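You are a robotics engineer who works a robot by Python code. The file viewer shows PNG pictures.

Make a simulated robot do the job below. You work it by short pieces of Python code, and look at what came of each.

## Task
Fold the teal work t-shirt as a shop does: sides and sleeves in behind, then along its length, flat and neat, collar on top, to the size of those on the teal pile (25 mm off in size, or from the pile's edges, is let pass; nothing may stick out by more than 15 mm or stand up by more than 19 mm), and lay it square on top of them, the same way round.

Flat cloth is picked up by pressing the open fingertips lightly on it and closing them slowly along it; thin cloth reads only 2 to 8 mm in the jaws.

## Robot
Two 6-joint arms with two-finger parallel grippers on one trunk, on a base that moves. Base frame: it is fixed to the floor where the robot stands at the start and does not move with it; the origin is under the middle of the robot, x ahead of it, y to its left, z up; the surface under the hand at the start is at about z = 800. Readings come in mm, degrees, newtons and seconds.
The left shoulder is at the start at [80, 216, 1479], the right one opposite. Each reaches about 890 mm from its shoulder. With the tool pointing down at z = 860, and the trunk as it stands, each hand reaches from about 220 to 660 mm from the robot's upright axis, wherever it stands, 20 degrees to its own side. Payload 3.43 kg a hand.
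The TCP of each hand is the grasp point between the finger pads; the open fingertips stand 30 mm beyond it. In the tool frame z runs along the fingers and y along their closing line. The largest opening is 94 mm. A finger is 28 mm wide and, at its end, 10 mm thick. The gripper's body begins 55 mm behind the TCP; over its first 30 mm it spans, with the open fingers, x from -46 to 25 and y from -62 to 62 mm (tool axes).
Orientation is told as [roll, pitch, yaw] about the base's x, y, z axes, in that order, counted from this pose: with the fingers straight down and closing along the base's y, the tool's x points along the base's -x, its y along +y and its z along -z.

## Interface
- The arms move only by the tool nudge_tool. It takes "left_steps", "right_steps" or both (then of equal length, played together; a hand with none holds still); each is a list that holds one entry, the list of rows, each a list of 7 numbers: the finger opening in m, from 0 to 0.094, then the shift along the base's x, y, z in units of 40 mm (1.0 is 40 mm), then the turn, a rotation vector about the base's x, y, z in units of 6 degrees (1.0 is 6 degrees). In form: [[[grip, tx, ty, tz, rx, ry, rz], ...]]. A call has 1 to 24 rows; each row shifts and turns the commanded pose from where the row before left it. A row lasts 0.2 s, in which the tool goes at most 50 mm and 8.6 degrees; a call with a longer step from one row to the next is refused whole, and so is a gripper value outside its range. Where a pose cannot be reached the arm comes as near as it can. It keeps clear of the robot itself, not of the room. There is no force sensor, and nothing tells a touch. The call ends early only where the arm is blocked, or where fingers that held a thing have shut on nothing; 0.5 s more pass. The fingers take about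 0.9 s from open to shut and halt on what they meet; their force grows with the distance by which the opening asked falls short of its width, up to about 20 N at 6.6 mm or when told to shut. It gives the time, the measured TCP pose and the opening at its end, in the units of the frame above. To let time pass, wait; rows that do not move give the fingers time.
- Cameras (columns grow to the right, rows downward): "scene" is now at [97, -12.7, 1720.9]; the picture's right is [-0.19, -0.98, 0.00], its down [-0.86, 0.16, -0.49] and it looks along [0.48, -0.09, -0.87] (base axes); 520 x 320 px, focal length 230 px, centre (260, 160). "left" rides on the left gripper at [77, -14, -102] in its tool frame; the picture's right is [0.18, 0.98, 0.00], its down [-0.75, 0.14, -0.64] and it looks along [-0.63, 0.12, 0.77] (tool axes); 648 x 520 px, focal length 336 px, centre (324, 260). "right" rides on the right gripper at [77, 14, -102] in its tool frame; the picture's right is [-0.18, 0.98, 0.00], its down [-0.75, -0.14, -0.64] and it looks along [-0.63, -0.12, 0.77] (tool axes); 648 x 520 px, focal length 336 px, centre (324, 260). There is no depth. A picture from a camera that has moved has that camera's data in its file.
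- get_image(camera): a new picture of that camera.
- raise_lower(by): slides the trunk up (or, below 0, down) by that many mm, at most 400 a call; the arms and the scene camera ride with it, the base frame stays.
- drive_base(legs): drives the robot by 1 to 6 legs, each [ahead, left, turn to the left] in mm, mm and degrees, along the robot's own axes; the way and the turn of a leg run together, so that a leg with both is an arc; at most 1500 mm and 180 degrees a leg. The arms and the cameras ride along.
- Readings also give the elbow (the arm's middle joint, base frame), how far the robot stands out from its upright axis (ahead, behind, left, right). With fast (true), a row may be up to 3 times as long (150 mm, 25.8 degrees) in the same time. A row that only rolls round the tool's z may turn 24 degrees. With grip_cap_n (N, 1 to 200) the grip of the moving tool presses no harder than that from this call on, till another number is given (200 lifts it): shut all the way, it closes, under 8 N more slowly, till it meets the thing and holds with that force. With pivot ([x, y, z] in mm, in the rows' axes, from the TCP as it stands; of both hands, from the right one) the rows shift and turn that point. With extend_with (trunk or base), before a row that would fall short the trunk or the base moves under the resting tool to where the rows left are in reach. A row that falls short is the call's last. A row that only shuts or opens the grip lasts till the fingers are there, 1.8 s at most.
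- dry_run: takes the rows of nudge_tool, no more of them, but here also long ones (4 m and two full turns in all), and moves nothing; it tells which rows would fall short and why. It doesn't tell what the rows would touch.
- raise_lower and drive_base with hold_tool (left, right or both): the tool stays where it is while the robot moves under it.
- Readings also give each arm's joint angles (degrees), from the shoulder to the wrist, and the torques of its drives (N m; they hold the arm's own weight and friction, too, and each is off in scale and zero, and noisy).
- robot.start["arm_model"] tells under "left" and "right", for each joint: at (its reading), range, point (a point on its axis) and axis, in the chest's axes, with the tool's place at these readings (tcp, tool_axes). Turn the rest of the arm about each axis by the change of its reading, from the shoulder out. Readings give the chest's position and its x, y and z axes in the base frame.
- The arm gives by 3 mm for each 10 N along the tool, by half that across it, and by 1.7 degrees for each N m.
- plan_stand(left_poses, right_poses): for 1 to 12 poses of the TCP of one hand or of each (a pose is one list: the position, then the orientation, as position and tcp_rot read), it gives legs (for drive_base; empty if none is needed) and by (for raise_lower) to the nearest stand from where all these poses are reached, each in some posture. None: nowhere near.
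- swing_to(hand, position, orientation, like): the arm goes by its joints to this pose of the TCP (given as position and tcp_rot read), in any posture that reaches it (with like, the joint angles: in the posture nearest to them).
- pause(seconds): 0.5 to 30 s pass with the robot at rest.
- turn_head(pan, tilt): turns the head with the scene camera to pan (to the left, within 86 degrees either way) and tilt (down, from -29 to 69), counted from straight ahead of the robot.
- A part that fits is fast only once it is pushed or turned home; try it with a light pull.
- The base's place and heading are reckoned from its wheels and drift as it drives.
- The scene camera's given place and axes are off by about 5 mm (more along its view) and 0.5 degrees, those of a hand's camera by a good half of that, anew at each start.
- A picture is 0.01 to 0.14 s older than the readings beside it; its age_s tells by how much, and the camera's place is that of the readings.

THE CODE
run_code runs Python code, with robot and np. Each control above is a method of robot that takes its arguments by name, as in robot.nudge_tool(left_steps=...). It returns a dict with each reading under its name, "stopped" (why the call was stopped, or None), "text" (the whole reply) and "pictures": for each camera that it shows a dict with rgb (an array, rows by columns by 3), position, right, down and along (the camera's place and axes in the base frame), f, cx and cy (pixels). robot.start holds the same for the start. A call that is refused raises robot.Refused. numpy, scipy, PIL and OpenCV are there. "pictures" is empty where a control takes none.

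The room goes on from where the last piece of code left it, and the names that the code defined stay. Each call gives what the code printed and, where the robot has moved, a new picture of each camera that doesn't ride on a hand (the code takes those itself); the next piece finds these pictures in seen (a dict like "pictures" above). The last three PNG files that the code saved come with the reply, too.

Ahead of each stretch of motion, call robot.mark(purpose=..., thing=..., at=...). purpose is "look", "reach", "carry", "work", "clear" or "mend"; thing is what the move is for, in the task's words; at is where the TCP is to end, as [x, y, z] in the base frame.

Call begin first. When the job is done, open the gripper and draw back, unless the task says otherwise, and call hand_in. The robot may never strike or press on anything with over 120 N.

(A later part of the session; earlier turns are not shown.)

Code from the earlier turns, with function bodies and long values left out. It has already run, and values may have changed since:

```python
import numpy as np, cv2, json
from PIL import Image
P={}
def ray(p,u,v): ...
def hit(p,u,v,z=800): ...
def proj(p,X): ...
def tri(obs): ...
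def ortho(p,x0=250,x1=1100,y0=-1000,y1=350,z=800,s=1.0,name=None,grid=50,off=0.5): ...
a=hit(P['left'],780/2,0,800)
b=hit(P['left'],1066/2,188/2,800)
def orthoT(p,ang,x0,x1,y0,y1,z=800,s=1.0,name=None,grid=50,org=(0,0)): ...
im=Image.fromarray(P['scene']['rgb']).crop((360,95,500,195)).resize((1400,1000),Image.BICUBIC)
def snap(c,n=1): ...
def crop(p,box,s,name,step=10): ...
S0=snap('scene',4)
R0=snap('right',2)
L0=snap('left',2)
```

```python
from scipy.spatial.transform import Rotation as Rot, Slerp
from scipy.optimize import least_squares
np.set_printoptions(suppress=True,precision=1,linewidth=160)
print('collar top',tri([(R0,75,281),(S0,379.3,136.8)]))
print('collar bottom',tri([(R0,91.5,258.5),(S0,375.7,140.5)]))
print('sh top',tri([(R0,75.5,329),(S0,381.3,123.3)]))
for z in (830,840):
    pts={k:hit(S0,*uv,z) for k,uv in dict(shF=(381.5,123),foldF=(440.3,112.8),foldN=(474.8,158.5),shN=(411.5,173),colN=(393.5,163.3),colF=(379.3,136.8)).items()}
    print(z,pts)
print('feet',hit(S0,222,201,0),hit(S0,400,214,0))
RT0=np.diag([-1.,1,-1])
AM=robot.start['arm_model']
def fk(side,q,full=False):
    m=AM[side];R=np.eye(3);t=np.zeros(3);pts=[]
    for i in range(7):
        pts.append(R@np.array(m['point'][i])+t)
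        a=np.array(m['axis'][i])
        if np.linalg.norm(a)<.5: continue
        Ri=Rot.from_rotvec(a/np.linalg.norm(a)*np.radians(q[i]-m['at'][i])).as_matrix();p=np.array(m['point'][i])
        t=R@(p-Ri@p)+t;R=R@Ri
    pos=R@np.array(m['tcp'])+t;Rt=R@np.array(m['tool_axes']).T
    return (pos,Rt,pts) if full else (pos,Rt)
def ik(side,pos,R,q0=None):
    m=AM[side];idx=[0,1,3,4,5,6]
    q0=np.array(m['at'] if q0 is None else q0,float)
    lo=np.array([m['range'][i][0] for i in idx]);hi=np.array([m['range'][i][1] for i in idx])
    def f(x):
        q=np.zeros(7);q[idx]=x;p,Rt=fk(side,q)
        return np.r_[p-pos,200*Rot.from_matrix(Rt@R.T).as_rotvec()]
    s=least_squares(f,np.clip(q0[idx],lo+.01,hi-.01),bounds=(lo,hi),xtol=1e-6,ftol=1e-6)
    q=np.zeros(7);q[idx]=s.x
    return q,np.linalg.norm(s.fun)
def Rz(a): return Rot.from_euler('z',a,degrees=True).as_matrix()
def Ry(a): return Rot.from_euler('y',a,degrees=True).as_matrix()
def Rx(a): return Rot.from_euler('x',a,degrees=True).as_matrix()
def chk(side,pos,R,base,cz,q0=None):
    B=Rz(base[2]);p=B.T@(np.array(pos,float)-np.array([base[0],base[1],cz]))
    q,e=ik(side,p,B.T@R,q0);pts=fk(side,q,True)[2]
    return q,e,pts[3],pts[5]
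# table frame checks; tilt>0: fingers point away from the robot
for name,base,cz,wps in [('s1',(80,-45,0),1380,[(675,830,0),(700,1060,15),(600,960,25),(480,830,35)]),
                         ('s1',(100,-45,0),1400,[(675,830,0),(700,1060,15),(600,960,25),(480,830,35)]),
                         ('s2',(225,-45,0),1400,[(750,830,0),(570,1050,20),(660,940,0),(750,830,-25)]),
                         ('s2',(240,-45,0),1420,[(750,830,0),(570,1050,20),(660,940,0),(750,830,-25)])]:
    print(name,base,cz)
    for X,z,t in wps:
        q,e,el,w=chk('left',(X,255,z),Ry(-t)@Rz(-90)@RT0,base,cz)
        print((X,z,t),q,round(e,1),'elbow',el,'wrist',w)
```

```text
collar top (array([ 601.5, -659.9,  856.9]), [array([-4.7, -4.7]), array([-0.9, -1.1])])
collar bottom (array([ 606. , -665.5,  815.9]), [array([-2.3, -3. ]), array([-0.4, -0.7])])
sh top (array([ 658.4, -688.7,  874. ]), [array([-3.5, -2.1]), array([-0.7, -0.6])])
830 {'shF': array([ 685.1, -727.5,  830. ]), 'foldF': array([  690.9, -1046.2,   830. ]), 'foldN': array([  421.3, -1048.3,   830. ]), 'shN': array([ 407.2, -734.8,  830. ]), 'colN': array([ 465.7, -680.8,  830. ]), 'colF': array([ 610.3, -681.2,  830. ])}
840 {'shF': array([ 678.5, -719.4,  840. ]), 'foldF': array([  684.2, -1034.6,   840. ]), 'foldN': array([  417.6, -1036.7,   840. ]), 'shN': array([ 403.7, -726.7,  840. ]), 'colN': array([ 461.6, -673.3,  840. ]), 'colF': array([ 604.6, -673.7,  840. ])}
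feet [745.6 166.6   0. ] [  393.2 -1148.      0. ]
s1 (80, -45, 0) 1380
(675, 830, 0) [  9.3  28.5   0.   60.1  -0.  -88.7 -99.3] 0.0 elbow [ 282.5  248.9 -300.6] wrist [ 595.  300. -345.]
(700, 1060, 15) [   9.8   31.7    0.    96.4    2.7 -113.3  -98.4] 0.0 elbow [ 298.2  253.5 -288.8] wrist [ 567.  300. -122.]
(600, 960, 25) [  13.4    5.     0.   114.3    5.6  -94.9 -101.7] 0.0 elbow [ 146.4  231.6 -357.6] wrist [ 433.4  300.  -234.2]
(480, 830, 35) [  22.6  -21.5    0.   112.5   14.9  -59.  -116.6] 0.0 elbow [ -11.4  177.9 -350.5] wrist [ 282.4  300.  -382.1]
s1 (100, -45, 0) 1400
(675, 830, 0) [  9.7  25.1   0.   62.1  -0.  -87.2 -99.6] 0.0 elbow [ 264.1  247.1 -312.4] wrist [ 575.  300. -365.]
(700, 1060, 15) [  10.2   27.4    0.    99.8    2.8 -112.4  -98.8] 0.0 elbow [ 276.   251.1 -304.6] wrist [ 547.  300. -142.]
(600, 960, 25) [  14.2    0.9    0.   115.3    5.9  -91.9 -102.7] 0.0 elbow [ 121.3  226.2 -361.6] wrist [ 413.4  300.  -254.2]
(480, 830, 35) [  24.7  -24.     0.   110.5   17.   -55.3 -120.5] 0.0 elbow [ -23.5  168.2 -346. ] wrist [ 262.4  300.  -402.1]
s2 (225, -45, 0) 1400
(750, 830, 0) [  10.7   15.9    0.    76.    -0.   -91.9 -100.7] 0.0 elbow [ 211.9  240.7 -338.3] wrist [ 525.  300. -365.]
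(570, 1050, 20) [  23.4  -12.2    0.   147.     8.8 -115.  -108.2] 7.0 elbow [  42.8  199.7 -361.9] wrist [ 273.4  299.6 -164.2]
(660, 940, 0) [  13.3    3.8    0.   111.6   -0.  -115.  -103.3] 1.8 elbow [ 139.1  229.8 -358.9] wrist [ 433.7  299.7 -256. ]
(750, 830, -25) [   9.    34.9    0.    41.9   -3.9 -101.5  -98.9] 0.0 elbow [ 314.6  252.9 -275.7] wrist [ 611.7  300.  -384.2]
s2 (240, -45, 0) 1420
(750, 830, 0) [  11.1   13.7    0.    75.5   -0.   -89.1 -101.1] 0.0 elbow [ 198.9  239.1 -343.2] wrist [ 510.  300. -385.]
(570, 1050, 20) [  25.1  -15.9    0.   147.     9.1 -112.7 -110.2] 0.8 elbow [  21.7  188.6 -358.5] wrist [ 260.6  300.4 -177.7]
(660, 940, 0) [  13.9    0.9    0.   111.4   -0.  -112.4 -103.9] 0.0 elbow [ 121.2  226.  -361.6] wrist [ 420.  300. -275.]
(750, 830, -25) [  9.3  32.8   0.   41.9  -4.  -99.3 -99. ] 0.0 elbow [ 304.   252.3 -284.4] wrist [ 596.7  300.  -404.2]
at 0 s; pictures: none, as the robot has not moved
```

```python
def show(r):
    for k in ['stopped','time','left_position','left_tcp_rot','left_opening','right_position','right_tcp_rot','right_opening','robot x, y, heading','chest position']:
        print(k,r.get(k),end='; ')
    print()
robot.mark(purpose='reach',thing='teal work t-shirt',at=[722,87,830])
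r=robot.drive_base(legs=[[88,-52,-15]]);show(r);print(r['text'])
S1=snap('scene',4);L1=snap('left',2);R1=snap('right',2)
orthoT(S1,-15,350,1300,-1150,500,z=802,s=0.95,name='o1.png')
Image.fromarray(L1['rgb']).resize((1296,1040),Image.LANCZOS).save('l.png')
Image.fromarray(R1['rgb']).resize((1296,1040),Image.LANCZOS).save('r.png')
```

```text
stopped None; time 1.7; left_position [642.0, -150.3, 1064.3]; left_tcp_rot [-0.1, -0.1, -15.3]; left_opening 94.0; right_position [456.4, -548.5, 1013.1]; right_tcp_rot [-0.1, -0.1, -15.3]; right_opening 94.0; robot x, y, heading [76.3, -63.1, -15.3]; chest position [78.5, -60.0, 1479.1]; 
time: 1.7
left_position: [642.0, -150.3, 1064.3]
left_tcp_rot: [-0.1, -0.1, -15.3]
left_opening: 94.0
left_joint angles: [-17.5, 28.2, 0.0, 85.1, 0.0, -113.3, 17.5]
left_joint torques: [-0.64, 13.32, -0.89, 4.54, 0.06, 0.08, -0.05]
left_elbow: [385.0, 13.9, 1177.0]
right_position: [456.4, -548.5, 1013.1]
right_tcp_rot: [-0.1, -0.1, -15.3]
right_opening: 94.0
right_joint angles: [20.6, 15.2, 0.0, 95.5, 0.0, -110.7, -20.6]
right_joint torques: [0.2, 13.24, 0.4, 7.7, -0.05, 0.08, 0.05]
right_elbow: [206.0, -368.0, 1139.0]
trunk travel left (down, up): [-811.0, 29.0]
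robot x, y, heading: [76.3, -63.1, -15.3]
stands out: [610.0, 400.0, 380.0, 430.0]
chest position: [78.5, -60.0, 1479.1]
chest axes: [[0.9645, -0.2642, 0.0012], [0.2642, 0.9645, -0.0015], [-0.0007, 0.0018, 1.0]]
head pan, tilt: [-10.7, 60.5]
at 2 s; pictures: scene, o1.png, l.png, r.png
```

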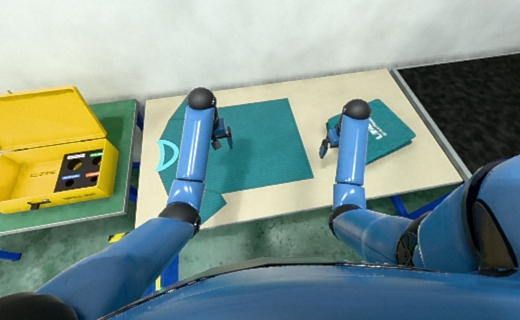

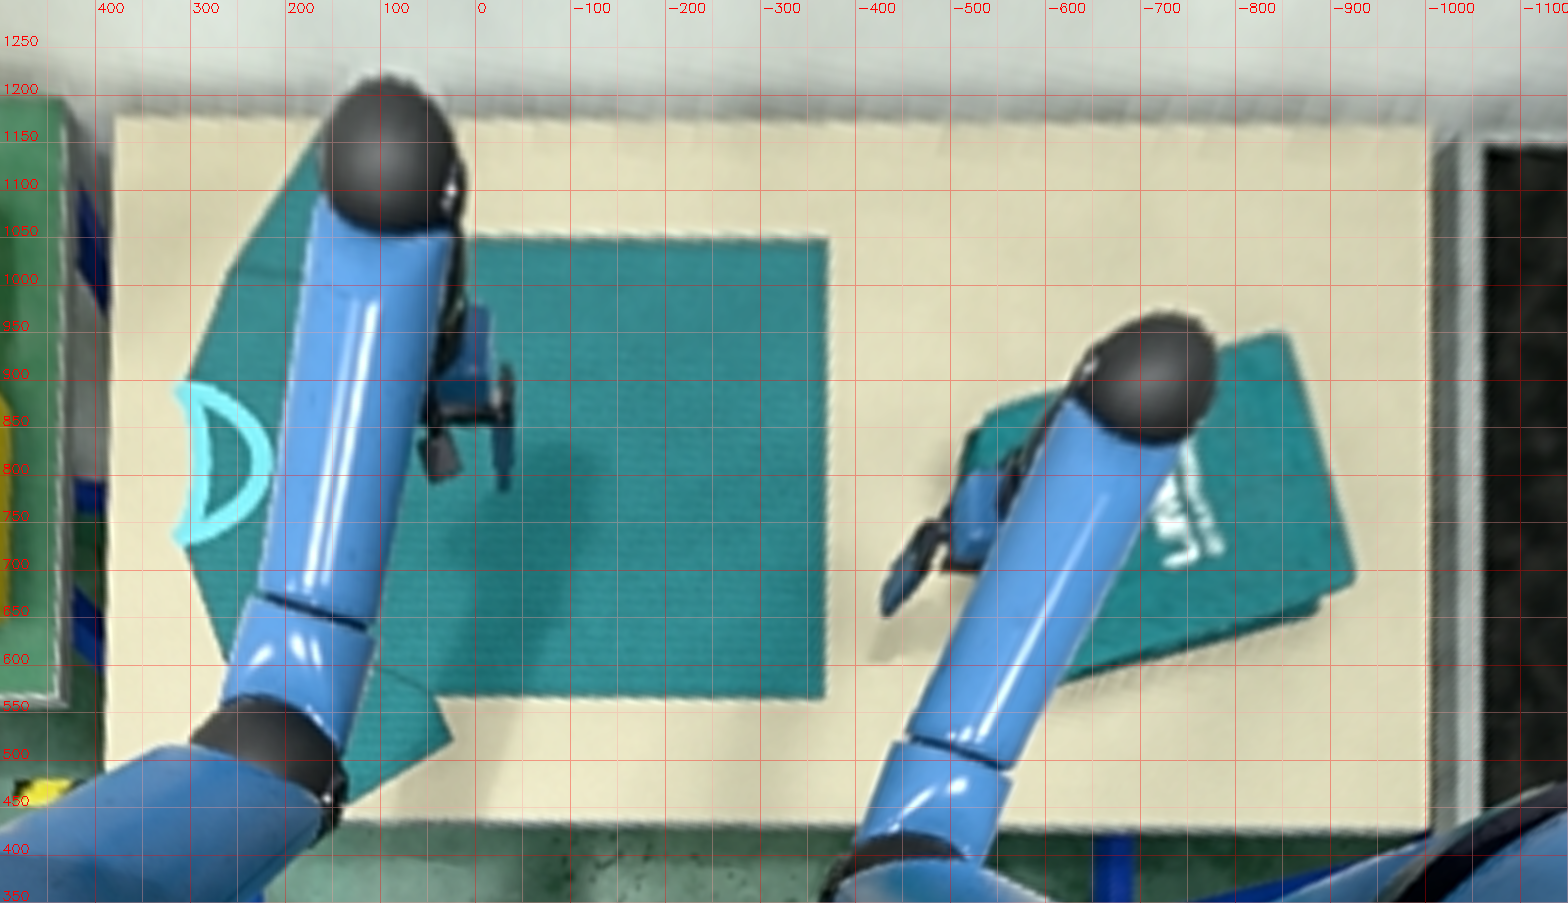

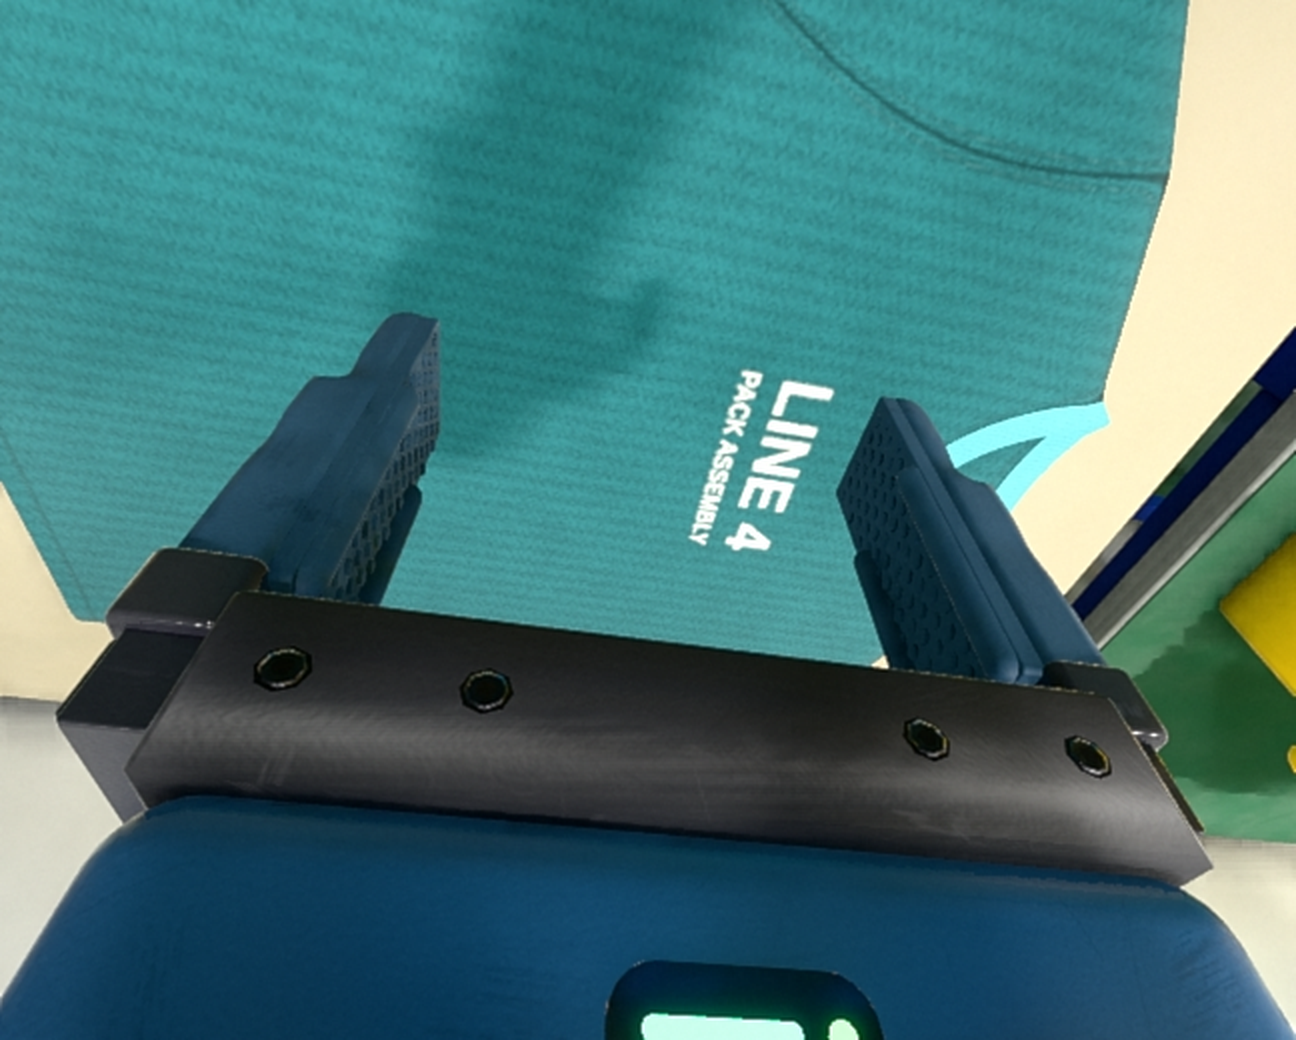

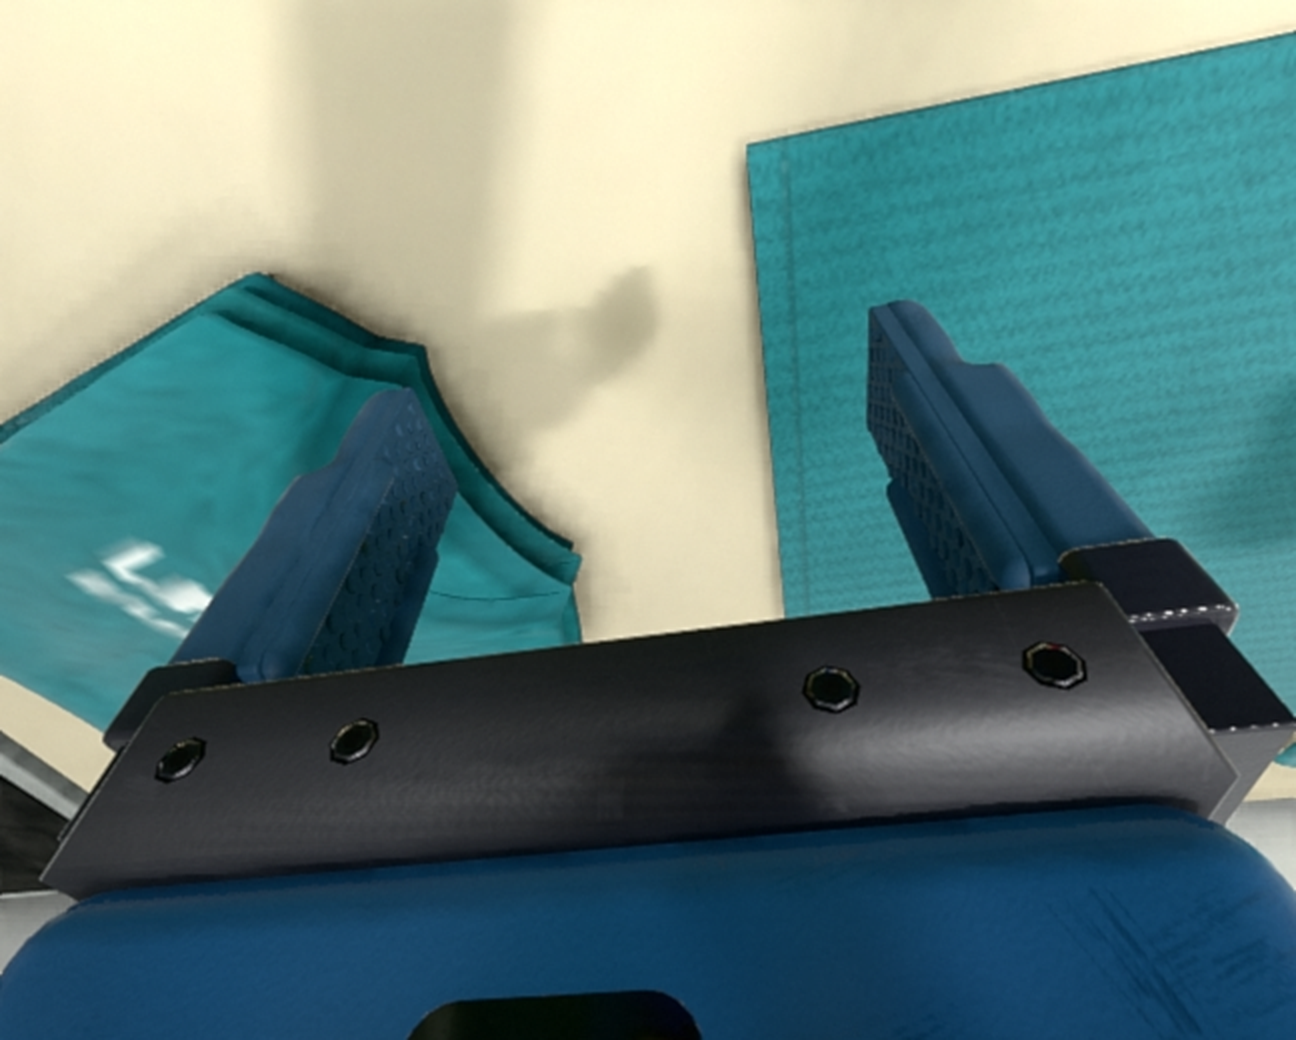

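```python
crop(S0,(195,65,355,205),9,'a.png')
crop(S1,(135,85,325,235),8,'b.png')
crop(S1,(310,60,470,190),9,'c.png')
```

```text
at 2 s; pictures: a.png, b.png, c.png
```

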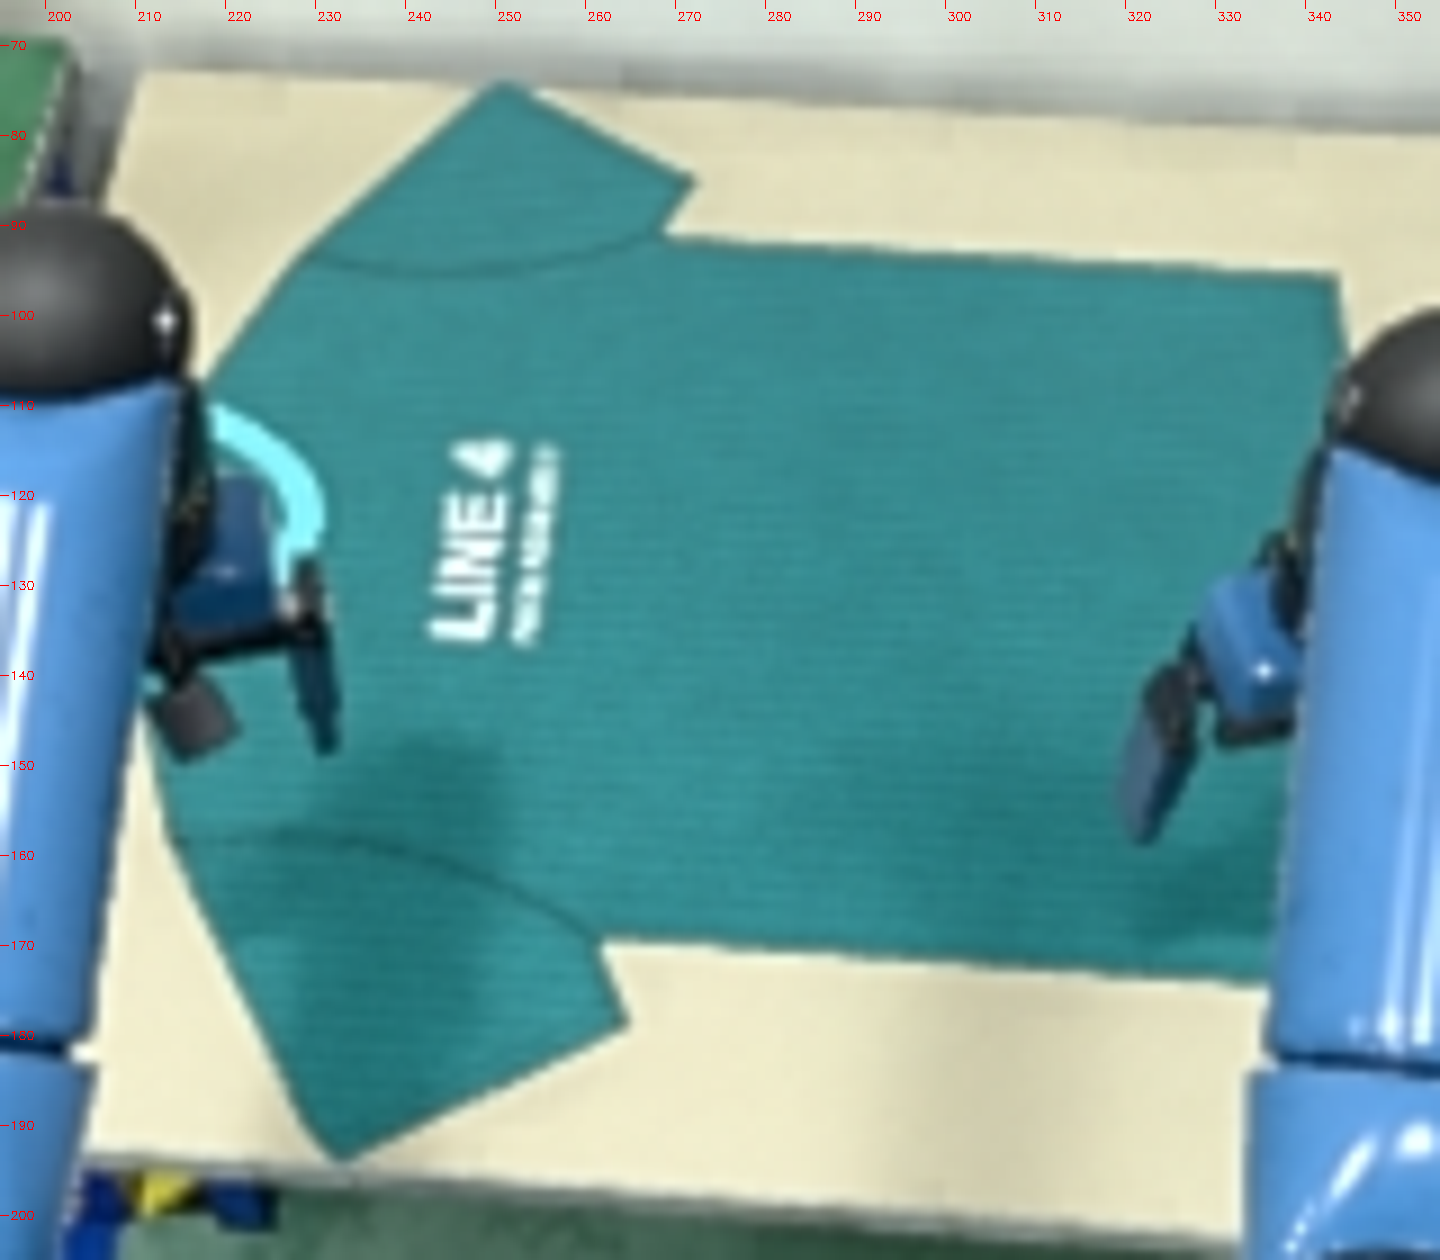

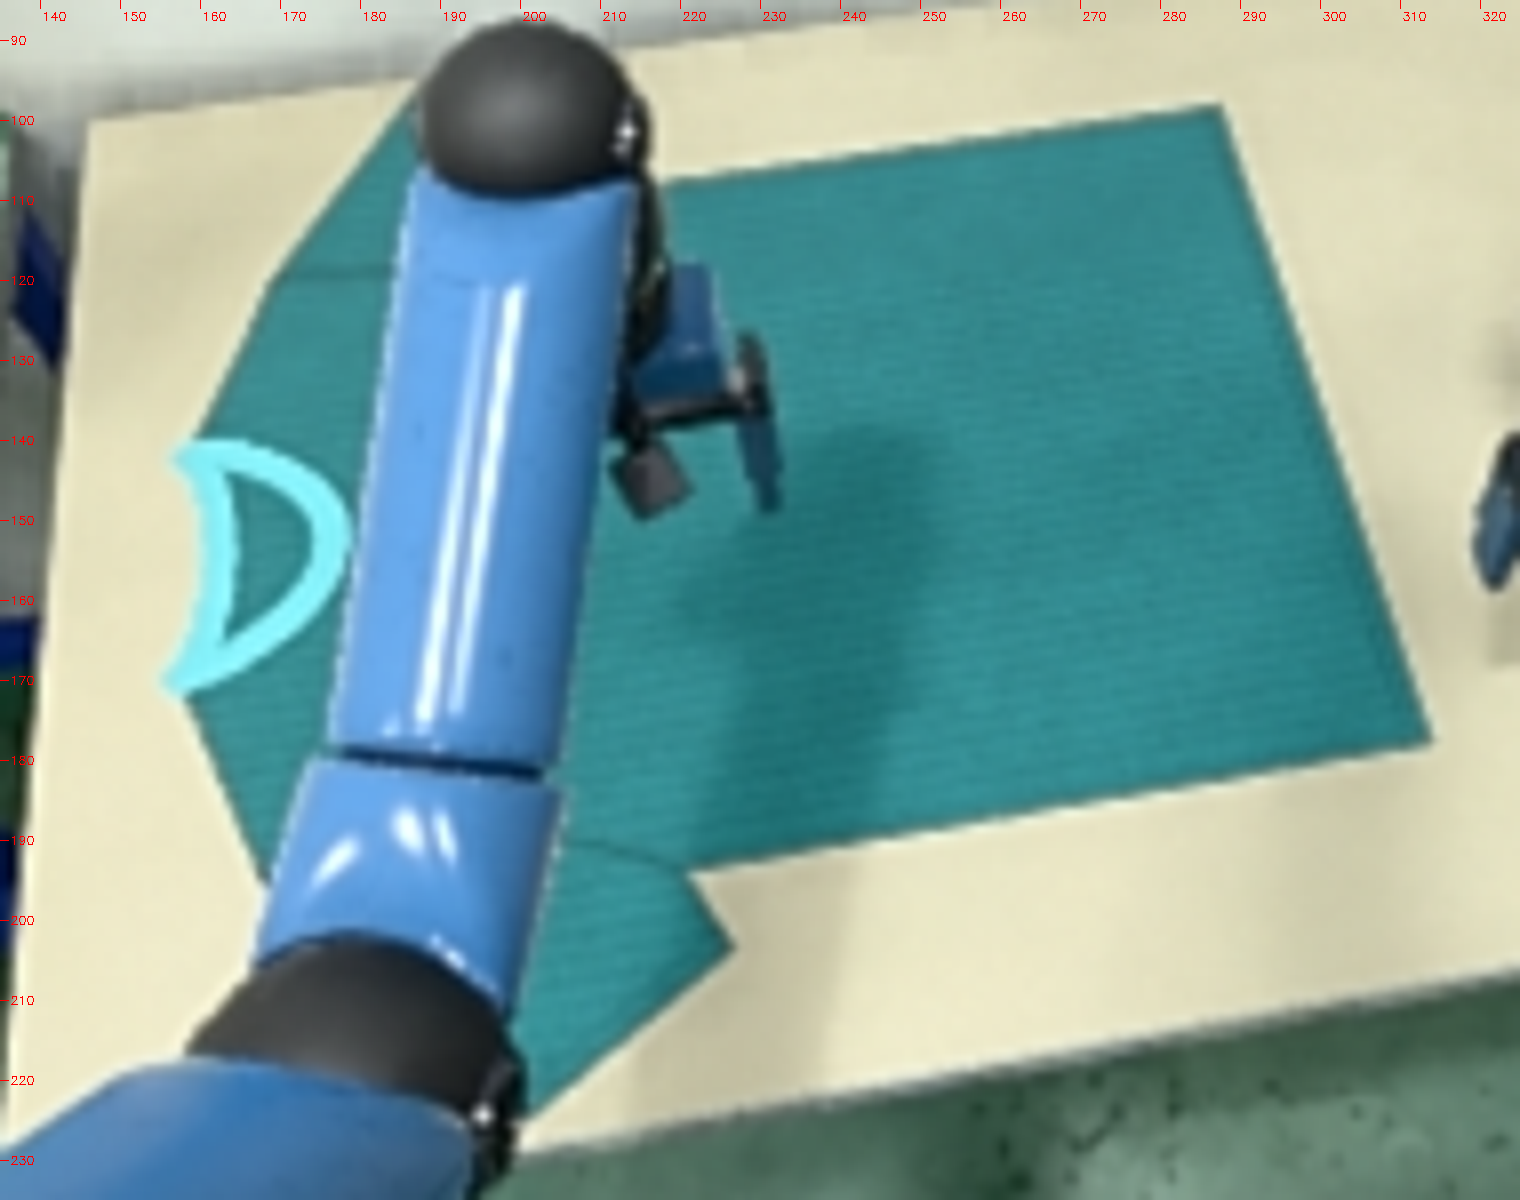

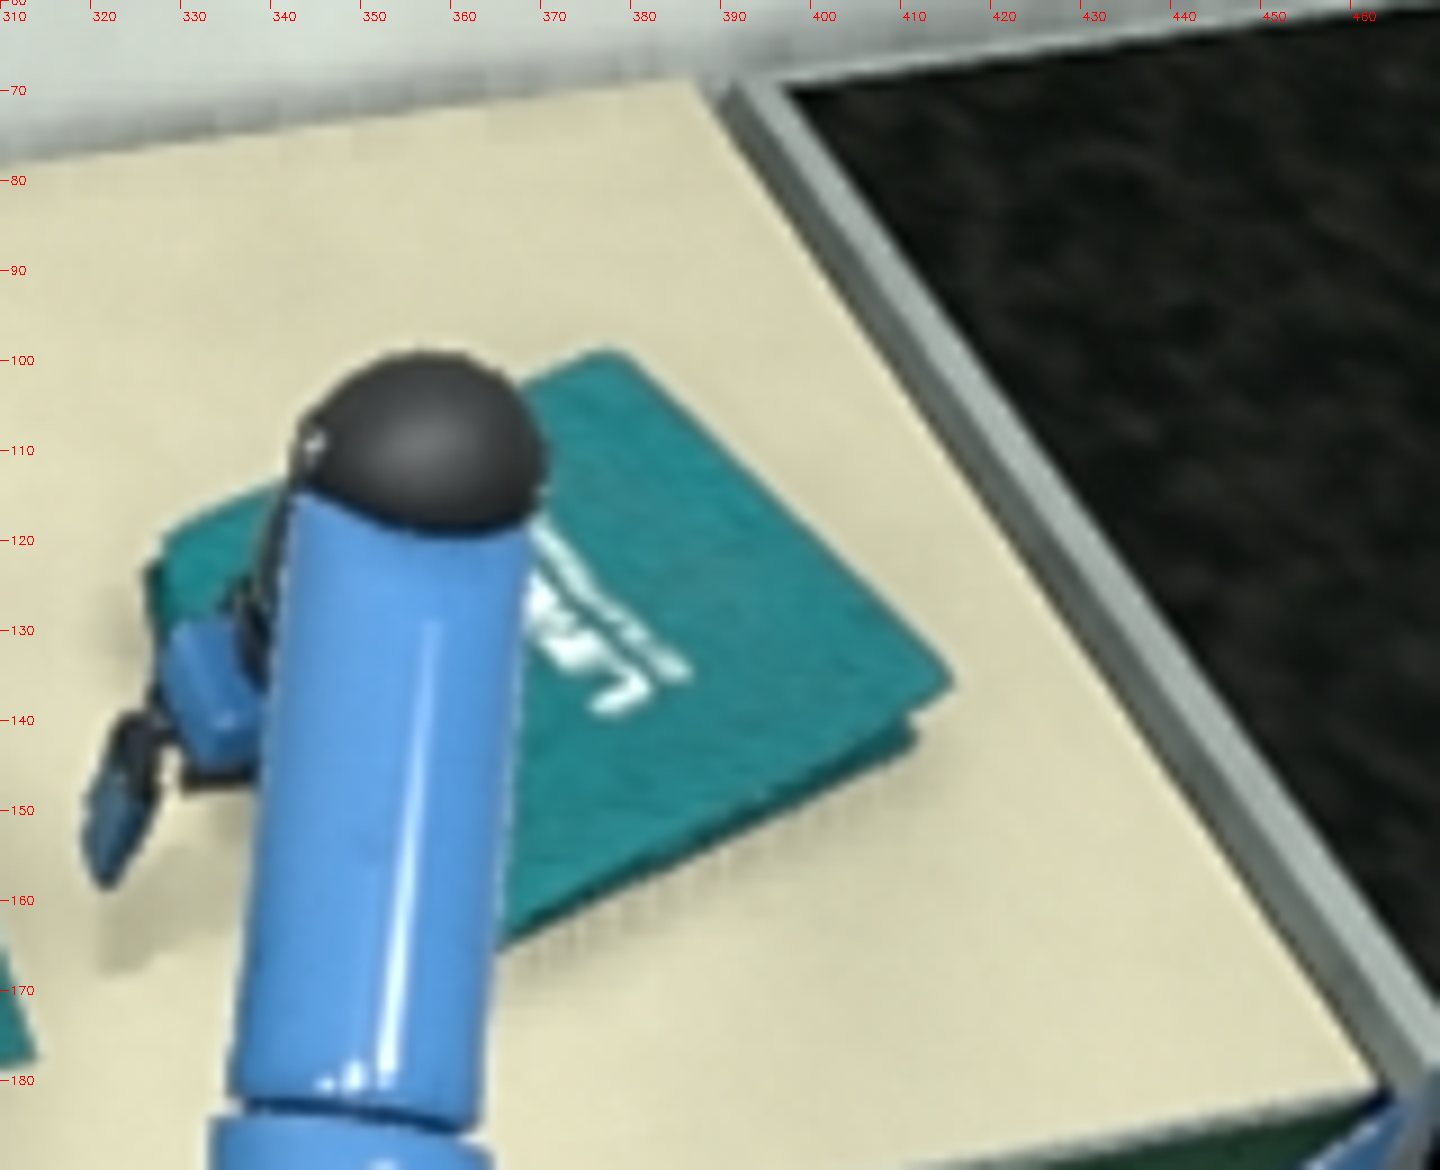

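```python
TA=-15.3
T=Rz(TA)   # table axes -> base axes
def c0(x,y): return (195+x/9,65+y/9)
def c1(x,y): return (135+x/8,85+y/8)
def c2(x,y): return (310+x/9,60+y/9)
def h(x,y): return (x/2,y/2)
views={'S0':(S0,'scene',0),'L0':(L0,'left',0),'R0':(R0,'right',0),'S1':(S1,'scene',1),'L1':(L1,'left',1),'R1':(R1,'right',1)}
obs={
'armN':[('L0',h(297.5,95.5)),('R0',h(1268,249)),('S0',c0(598,938)),('S1',c1(685,872))],
'shN':[('L0',h(690,366)),('L1',h(1168,176)),('S0',c0(170,842))],
'colN':[('L0',h(675,545)),('L1',h(1109,421)),('S1',c1(160,680))],
'colNb':[('L0',h(668,527)),('L1',h(1104,402)),('S1',c1(183,700))],
'hemF':[('L1',h(76,618)),('S0',c0(1338,275)),('S1',c1(1221,103))],
'hemN':[('R0',h(318,170)),('R1',h(748,145)),('S1',c1(1434,742))],
'cufN':[('S0',c0(630,1023)),('S1',c1(736,947))],
'shF':[('S0',c0(305,255)),('S1',c1(274,282))],
'tabFL':[('S0',c0(140,70)),('S1',c1(88,122))],
'printL':[('L1',h(834,385)),('S0',c0(430,640))],
'pcolFb':[('R0',(91.5,258.5)),('R1',h(573,543)),('S0',(375.7,140.5))],
'pcolFt':[('R0',(75,281)),('R1',h(573,585)),('S0',(379.3,136.8))],
'pfoldN':[('S0',(474.8,158.5)),('S1',c2(958,684))],
'pfoldF':[('S0',(440.3,112.8)),('S1',c2(612,346))],
'pshNb':[('S0',(406.5,177)),('R1',h(262,272))],
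}
flat=['armN','shN','colN','colNb','hemF','hemN','cufN','shF','tabFL','printL']
def corr(p,d,od=None):
    q=dict(p);A=np.array([p['right'],p['down'],p['along']]).T
    pos=np.array(p['position'])+A@d[:3];A=A@Rot.from_rotvec(np.radians(d[3:6])).as_matrix()
    if od is not None:
        Ro=Rz(od[2]);pos=Ro@pos+np.array([od[0],od[1],0]);A=Ro@A
    q['position']=pos;q['right'],q['down'],q['along']=A.T;return q
names=list(obs)
def unpack(x):
    return {'scene':x[0:6],'left':x[6:12],'right':x[12:18]},x[18:21],x[21],x[22:].reshape(-1,3)
def res(x):
    D,od,z0,Xs=unpack(x);out=[]
    V={k:corr(p,D[c],od if e==0 else None) for k,(p,c,e) in views.items()}
    for n,X in zip(names,Xs):
        for v,uv in obs[n]:
            out+=list((proj(V[v],X)[0]-uv)/(0.4 if v[0]=='S' else 0.6)/(2 if n[0]=='p' and n!='printL' else 1))
        if n in flat: out.append((X[2]-z0+(2 if n=='tabFL' else 0))/0.7)
    out+=list(D['scene']/[4,4,6,.4,.4,.4])+list(D['left']/[2,2,3,.25,.25,.25])+list(D['right']/[2,2,3,.25,.25,.25])+list(od/[3,3,.3])+[(z0-802)/6]
    return np.array(out)
x0=np.r_[np.zeros(21),802,np.concatenate([hit(views[obs[n][0][0]][0],*obs[n][0][1],802 if n in flat else 830) for n in names])]
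s=least_squares(res,x0);D,od,z0,Xs=unpack(s.x)
np.set_printoptions(precision=2)
print(D,od,z0,'cost',s.cost,len(s.fun),np.sqrt(np.diag(np.linalg.inv(s.jac.T@s.jac)))[21])
for n,X in zip(names,Xs): print(n,(T.T@X).round(1),X.round(1))
S0c=corr(S0,D['scene'],od);S1c=corr(S1,D['scene'])
for k,uv in dict(tipN=c0(338,1165),tipF=c0(503,76),cufF=c0(697,181),armF=c0(660,236)).items(): print(k,T.T@hit(S0c,*uv,z0))
for k,uv in dict(colF=c1(168,460),edge1=c1(530,1148),edge2=c1(1500,968)).items(): print(k,T.T@hit(S1c,*uv,z0))
```

```text
{'scene': array([ 0.81, -2.1 , -6.03,  0.37, -0.33,  0.12]), 'left': array([-0.75, -0.52, -0.58,  0.09,  0.09, -0.05]), 'right': array([ 0.97, -0.48,  2.06,  0.  , -0.  ,  0.17])} [ 1.35  0.42 -0.16] 804.6691640815403 cost 13.725658766020155 110 2.795309640296192
armN [575.   50.3 804.9] [ 567.9 -103.2  804.9]
shN [615.2 275.1 804.7] [666.  103.1 804.7]
colN [745.9 332.7 804.6] [807.2 124.1 804.6]
colNb [733.5 320.7 804.5] [792.1 115.8 804.5]
hemF [1064.8 -365.4  804.7] [ 930.7 -633.4  804.7]
hemN [ 575.  -364.3  804.7] [ 458.5 -503.2  804.7]
cufN [530.2  30.4 804.7] [ 519.4 -110.6  804.7]
shF [1031.4  268.8  804.7] [1065.7  -12.9  804.7]
tabFL [1196.6  398.7  802.7] [1259.4   68.8  802.7]
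printL [753.9 154.9 804.6] [768.1 -49.5 804.6]
pcolFb [ 776.  -491.5  801.4] [ 618.8 -678.9  801.4]
pcolFt [ 772.4 -486.9  842.8] [ 616.5 -673.5  842.8]
pfoldN [ 663.9 -860.9  868.4] [  413.2 -1005.6   868.4]
pfoldF [ 907.6 -784.3  876.9] [ 668.5 -996.   876.9]
pshNb [ 585.4 -587.9  804.7] [ 409.5 -721.6  804.7]
tipN [446.32 163.32 804.67]
tipF [1204.78  160.01  804.67]
cufF [1116.81   28.45  804.67]
armF [1067.02   48.76  804.67]
colF [899.84 333.3  804.67]
edge1 [445.78 141.94 804.67]
edge2 [ 444.82 -357.43  804.67]
at 2 s; pictures: none, as the robot has not moved
```

```python
from scipy.interpolate import PchipInterpolator
np.set_printoptions(precision=1)
CMD={}
def sync(r):
    for s in ('left','right'):
        CMD[s]=[np.array(r[s+'_position'],float),Rot.from_euler('xyz',r[s+'_tcp_rot'],degrees=True).as_matrix()@RT0,r[s+'_opening']]
def ease(n,a=0.25):
    t=(np.arange(n)+.5)/n;v=np.minimum(1,np.minimum(t,1-t)/a) if a>0 else np.ones(n);return np.cumsum(v)/v.sum()
def rows_from(side,poses):
    p,R,g=CMD[side];rows=[]
    for P_,R_,g_ in poses:
        rows.append([g_/1000]+list((P_-p)/40)+list(np.degrees(Rot.from_matrix(R_@R.T).as_rotvec())/6));p,R=P_,R_
    return [[float(v) for v in r] for r in rows]
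def path(side,wps,n,a=0.25,knots=None):
    # wps: list of (pos in table axes, R in table axes, opening mm)
    p,R,g=CMD[side]
    Ps=np.array([p]+[T@np.array(w[0],float) for w in wps]);Rs=[R]+[T@w[1] for w in wps];gs=[g]+[w[2] for w in wps]
    if knots is None:
        d=np.r_[0,np.cumsum(np.linalg.norm(np.diff(Ps,axis=0),axis=1)+1e-3)];d/=d[-1]
    else: d=np.r_[0,knots]
    s=np.clip(ease(n,a),0,1)
    P_=PchipInterpolator(d,Ps)(s);R_=Slerp(d,Rot.from_matrix(Rs))(s).as_matrix();g_=np.interp(s,d,gs)
    return list(zip(P_,R_,g_))
LAST={}
def run(L=None,R=None,dry=False,**kw):
    a={}
    if L: a['left_steps']=[rows_from('left',L)]
    if R: a['right_steps']=[rows_from('right',R)]
    if dry:
        r=robot.dry_run(**a);print(r['text']);return r
    r=robot.nudge_tool(**a,**kw);LAST['r']=r
    if L: CMD['left']=list(L[-1])
    if R: CMD['right']=list(R[-1])
    st(r);return r
def st(r):
    if r['stopped']: print('STOPPED',r['stopped'])
    for s in ('left','right'):
        p=np.array(r[s+'_position']);Rm=Rot.from_euler('xyz',r[s+'_tcp_rot'],degrees=True).as_matrix()@RT0
        print(s,T.T@p,'err',T.T@(p-CMD[s][0]),'rot err',np.degrees(Rot.from_matrix(Rm@CMD[s][1].T).as_rotvec()),'open',r[s+'_opening'],'tq',r[s+'_joint torques'])
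    print('t',r['time'],'chest',T.T@np.array(r['chest position']))
def OL(t=0): return Ry(-t)@Rz(-90)@RT0
def OR(t=0): return Ry(-t)@Rz(90)@RT0
def pics(n=1,save=True):
    out={c:corr(snap(c,n),D[c]) for c in ('scene','left','right')}
    if save:
        Image.fromarray(out['left']['rgb']).resize((1296,1040),Image.LANCZOS).save('l.png')
        Image.fromarray(out['right']['rgb']).resize((1296,1040),Image.LANCZOS).save('r.png')
    return out
robot.mark(purpose='reach',thing='teal work t-shirt, near side fold line at shoulder and hem',at=list(T@np.array([682,270,832.])))
r=robot.raise_lower(by=-90);sync(r);st(r)
L=path('left',[((682,270,875),OL(),64)],16);R=path('right',[((682,-335,875),OR(),64)],16)
run(L,R,dry=True)
r=run(L,R)
V2=pics(2)
orthoT(V2['scene'],TA,350,1300,-1150,500,z=803,s=0.95,name='o1.png')
```

```text
left [660.8  23.  974.4] err [0. 0. 0.] rot err [0. 0. 0.] open 94.0 tq [-0.75, 13.29, -1.3, 4.21, -0.13, 0.06, 0.06]
right [ 586.7 -410.3  922.2] err [0. 0. 0.] rot err [0. 0. 0.] open 94.0 tq [0.47, 13.21, 0.38, 7.2, 0.06, 0.07, 0.01]
t 3.4 chest [  93.9  -39.7 1389.1]
every row is in reach
left [680.9 270.1 874.3] err [-1.1  0.1 -0.7] rot err [-0.1  0.   0.1] open 65.0 tq [-1.08, 13.09, -1.37, 4.88, -0.2, -0.09, -0.02]
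right [ 681.9 -333.6  875.3] err [-0.1  1.4  0.3] rot err [-0.1  0.1  0.2] open 63.4 tq [0.64, 16.54, 0.42, 7.95, 0.05, 0.0, 0.06]
t 7.1 chest [  93.6  -39.5 1389.1]
at 7 s; pictures: scene, l.png, r.png, o1.png
```

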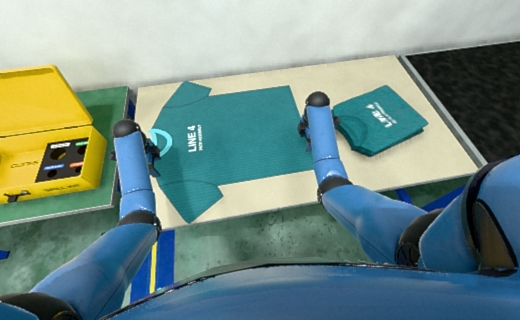

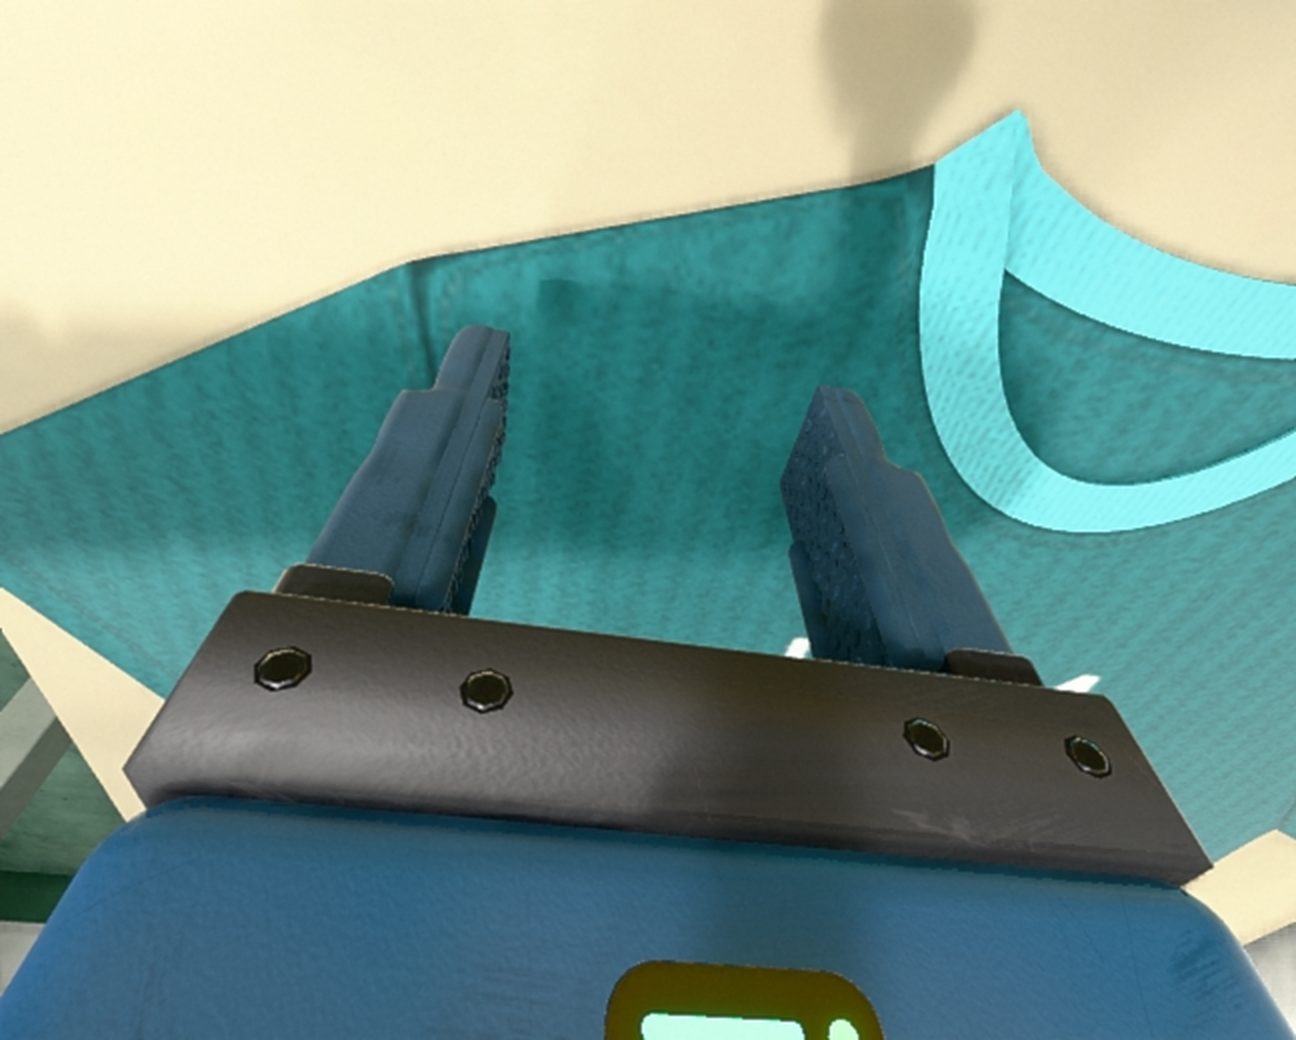

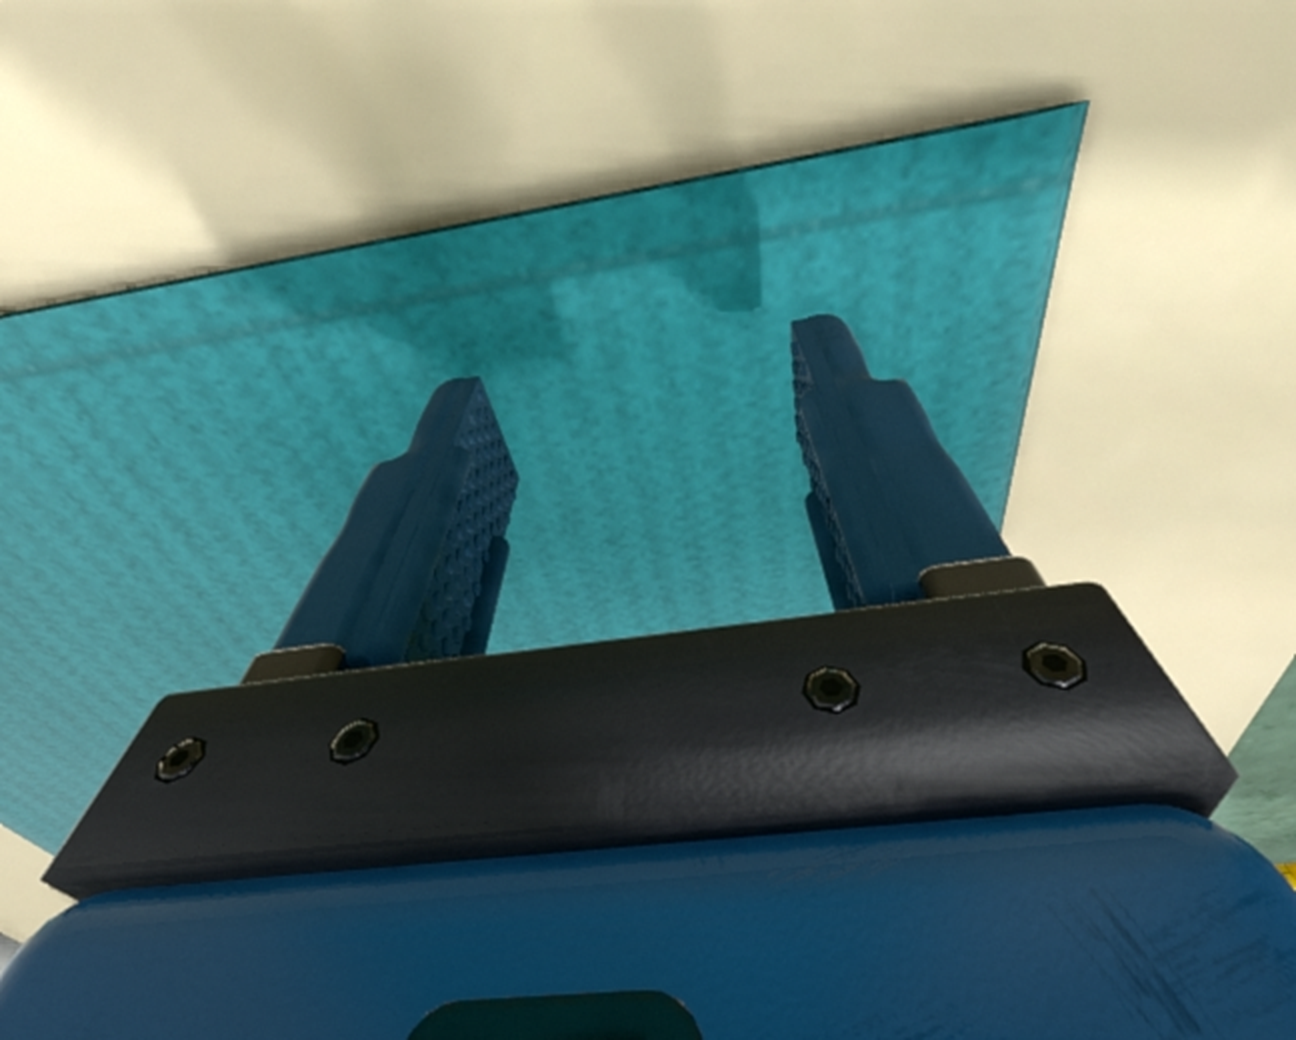

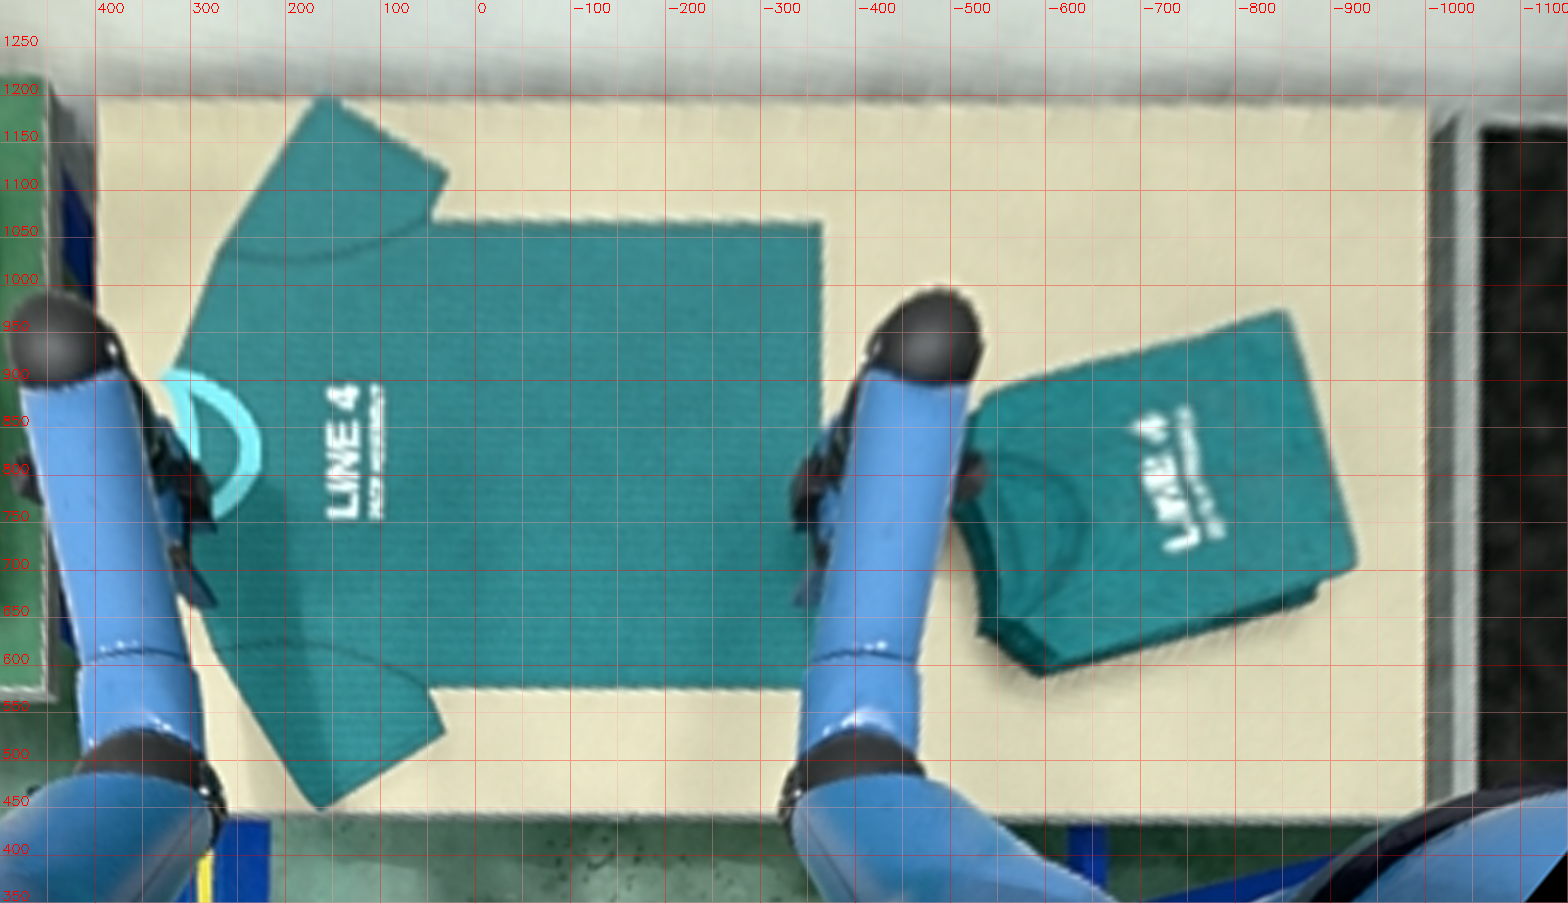

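```python
S2=snap('scene',3);L2=snap('left',1);R2=snap('right',1)
views.update({'S2':(S2,'scene',1),'L2':(L2,'left',1),'R2':(R2,'right',1)})
obs['shN'].append(('L2',h(414,261)));obs['colN'].append(('L2',h(1020,108)));obs['colNb'].append(('L2',h(935,163)))
obs['hemN'].append(('R2',h(1088,101)))
obs['armF']=[('S0',c0(660,236)),('L2',h(1277,829))];flat.append('armF')
obs['pcolFb']=obs['pcolFb'][:3]
names=list(obs)
x0=np.r_[np.zeros(21),802,np.concatenate([hit(views[obs[n][0][0]][0],*obs[n][0][1],802 if n in flat else 830) for n in names])]
s=least_squares(res,x0);D,od,z0,Xs=unpack(s.x)
np.set_printoptions(precision=2)
print(D,od,z0,'cost',s.cost,len(s.fun),np.sqrt(np.diag(np.linalg.inv(s.jac.T@s.jac)))[21])
np.set_printoptions(precision=1)
for n,X in zip(names,Xs): print(n,(T.T@X).round(1),X.round(1))
orthoT(corr(L2,D['left']),TA,560,900,150,380,z=z0,s=3,name='a.png')
crop(S2,(325,75,440,165),12,'b.png')
```

```text
{'scene': array([ 0.89, -2.56, -7.6 ,  0.48, -0.33,  0.19]), 'left': array([-1.55,  0.26,  1.68, -0.13,  0.09,  0.01]), 'right': array([-0.32,  0.97,  3.96, -0.07, -0.05,  0.22])} [ 1.03  0.34 -0.15] 802.7786152044021 cost 17.52102061912722 123 1.7568224789965112
armN [578.3  50.7 802.8] [ 571.2 -103.7  802.8]
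shN [618.8 276.1 802.9] [669.7 103.1 802.9]
colN [751.4 335.1 802.3] [813.2 125.  802.3]
colNb [737.7 321.6 803. ] [796.4 115.5 803. ]
hemF [1070.7 -367.7  802.8] [ 935.7 -637.2  802.8]
hemN [ 577.8 -366.2  802.9] [ 460.7 -505.6  802.9]
cufN [533.2  30.6 802.8] [ 522.4 -111.2  802.8]
shF [1038.   269.9  802.8] [1072.4  -13.5  802.8]
tabFL [1204.7  400.6  800.8] [1267.7   68.5  800.8]
printL [758.3 155.5 802.7] [772.4 -50.1 802.7]
pcolFb [ 779.3 -493.9  800.1] [ 621.4 -682.1  800.1]
pcolFt [ 775.6 -489.3  841.6] [ 619.  -676.6  841.6]
pfoldN [ 667.8 -866.9  864.6] [  415.4 -1012.4   864.6]
pfoldF [ 913.9 -790.7  872.9] [  672.8 -1003.8   872.9]
pshNb [ 588.  -590.7  802.7] [ 411.3 -724.9  802.7]
armF [1074.2   48.5  802.8] [1048.9 -236.6  802.8]
at 7 s; pictures: a.png, b.png
```

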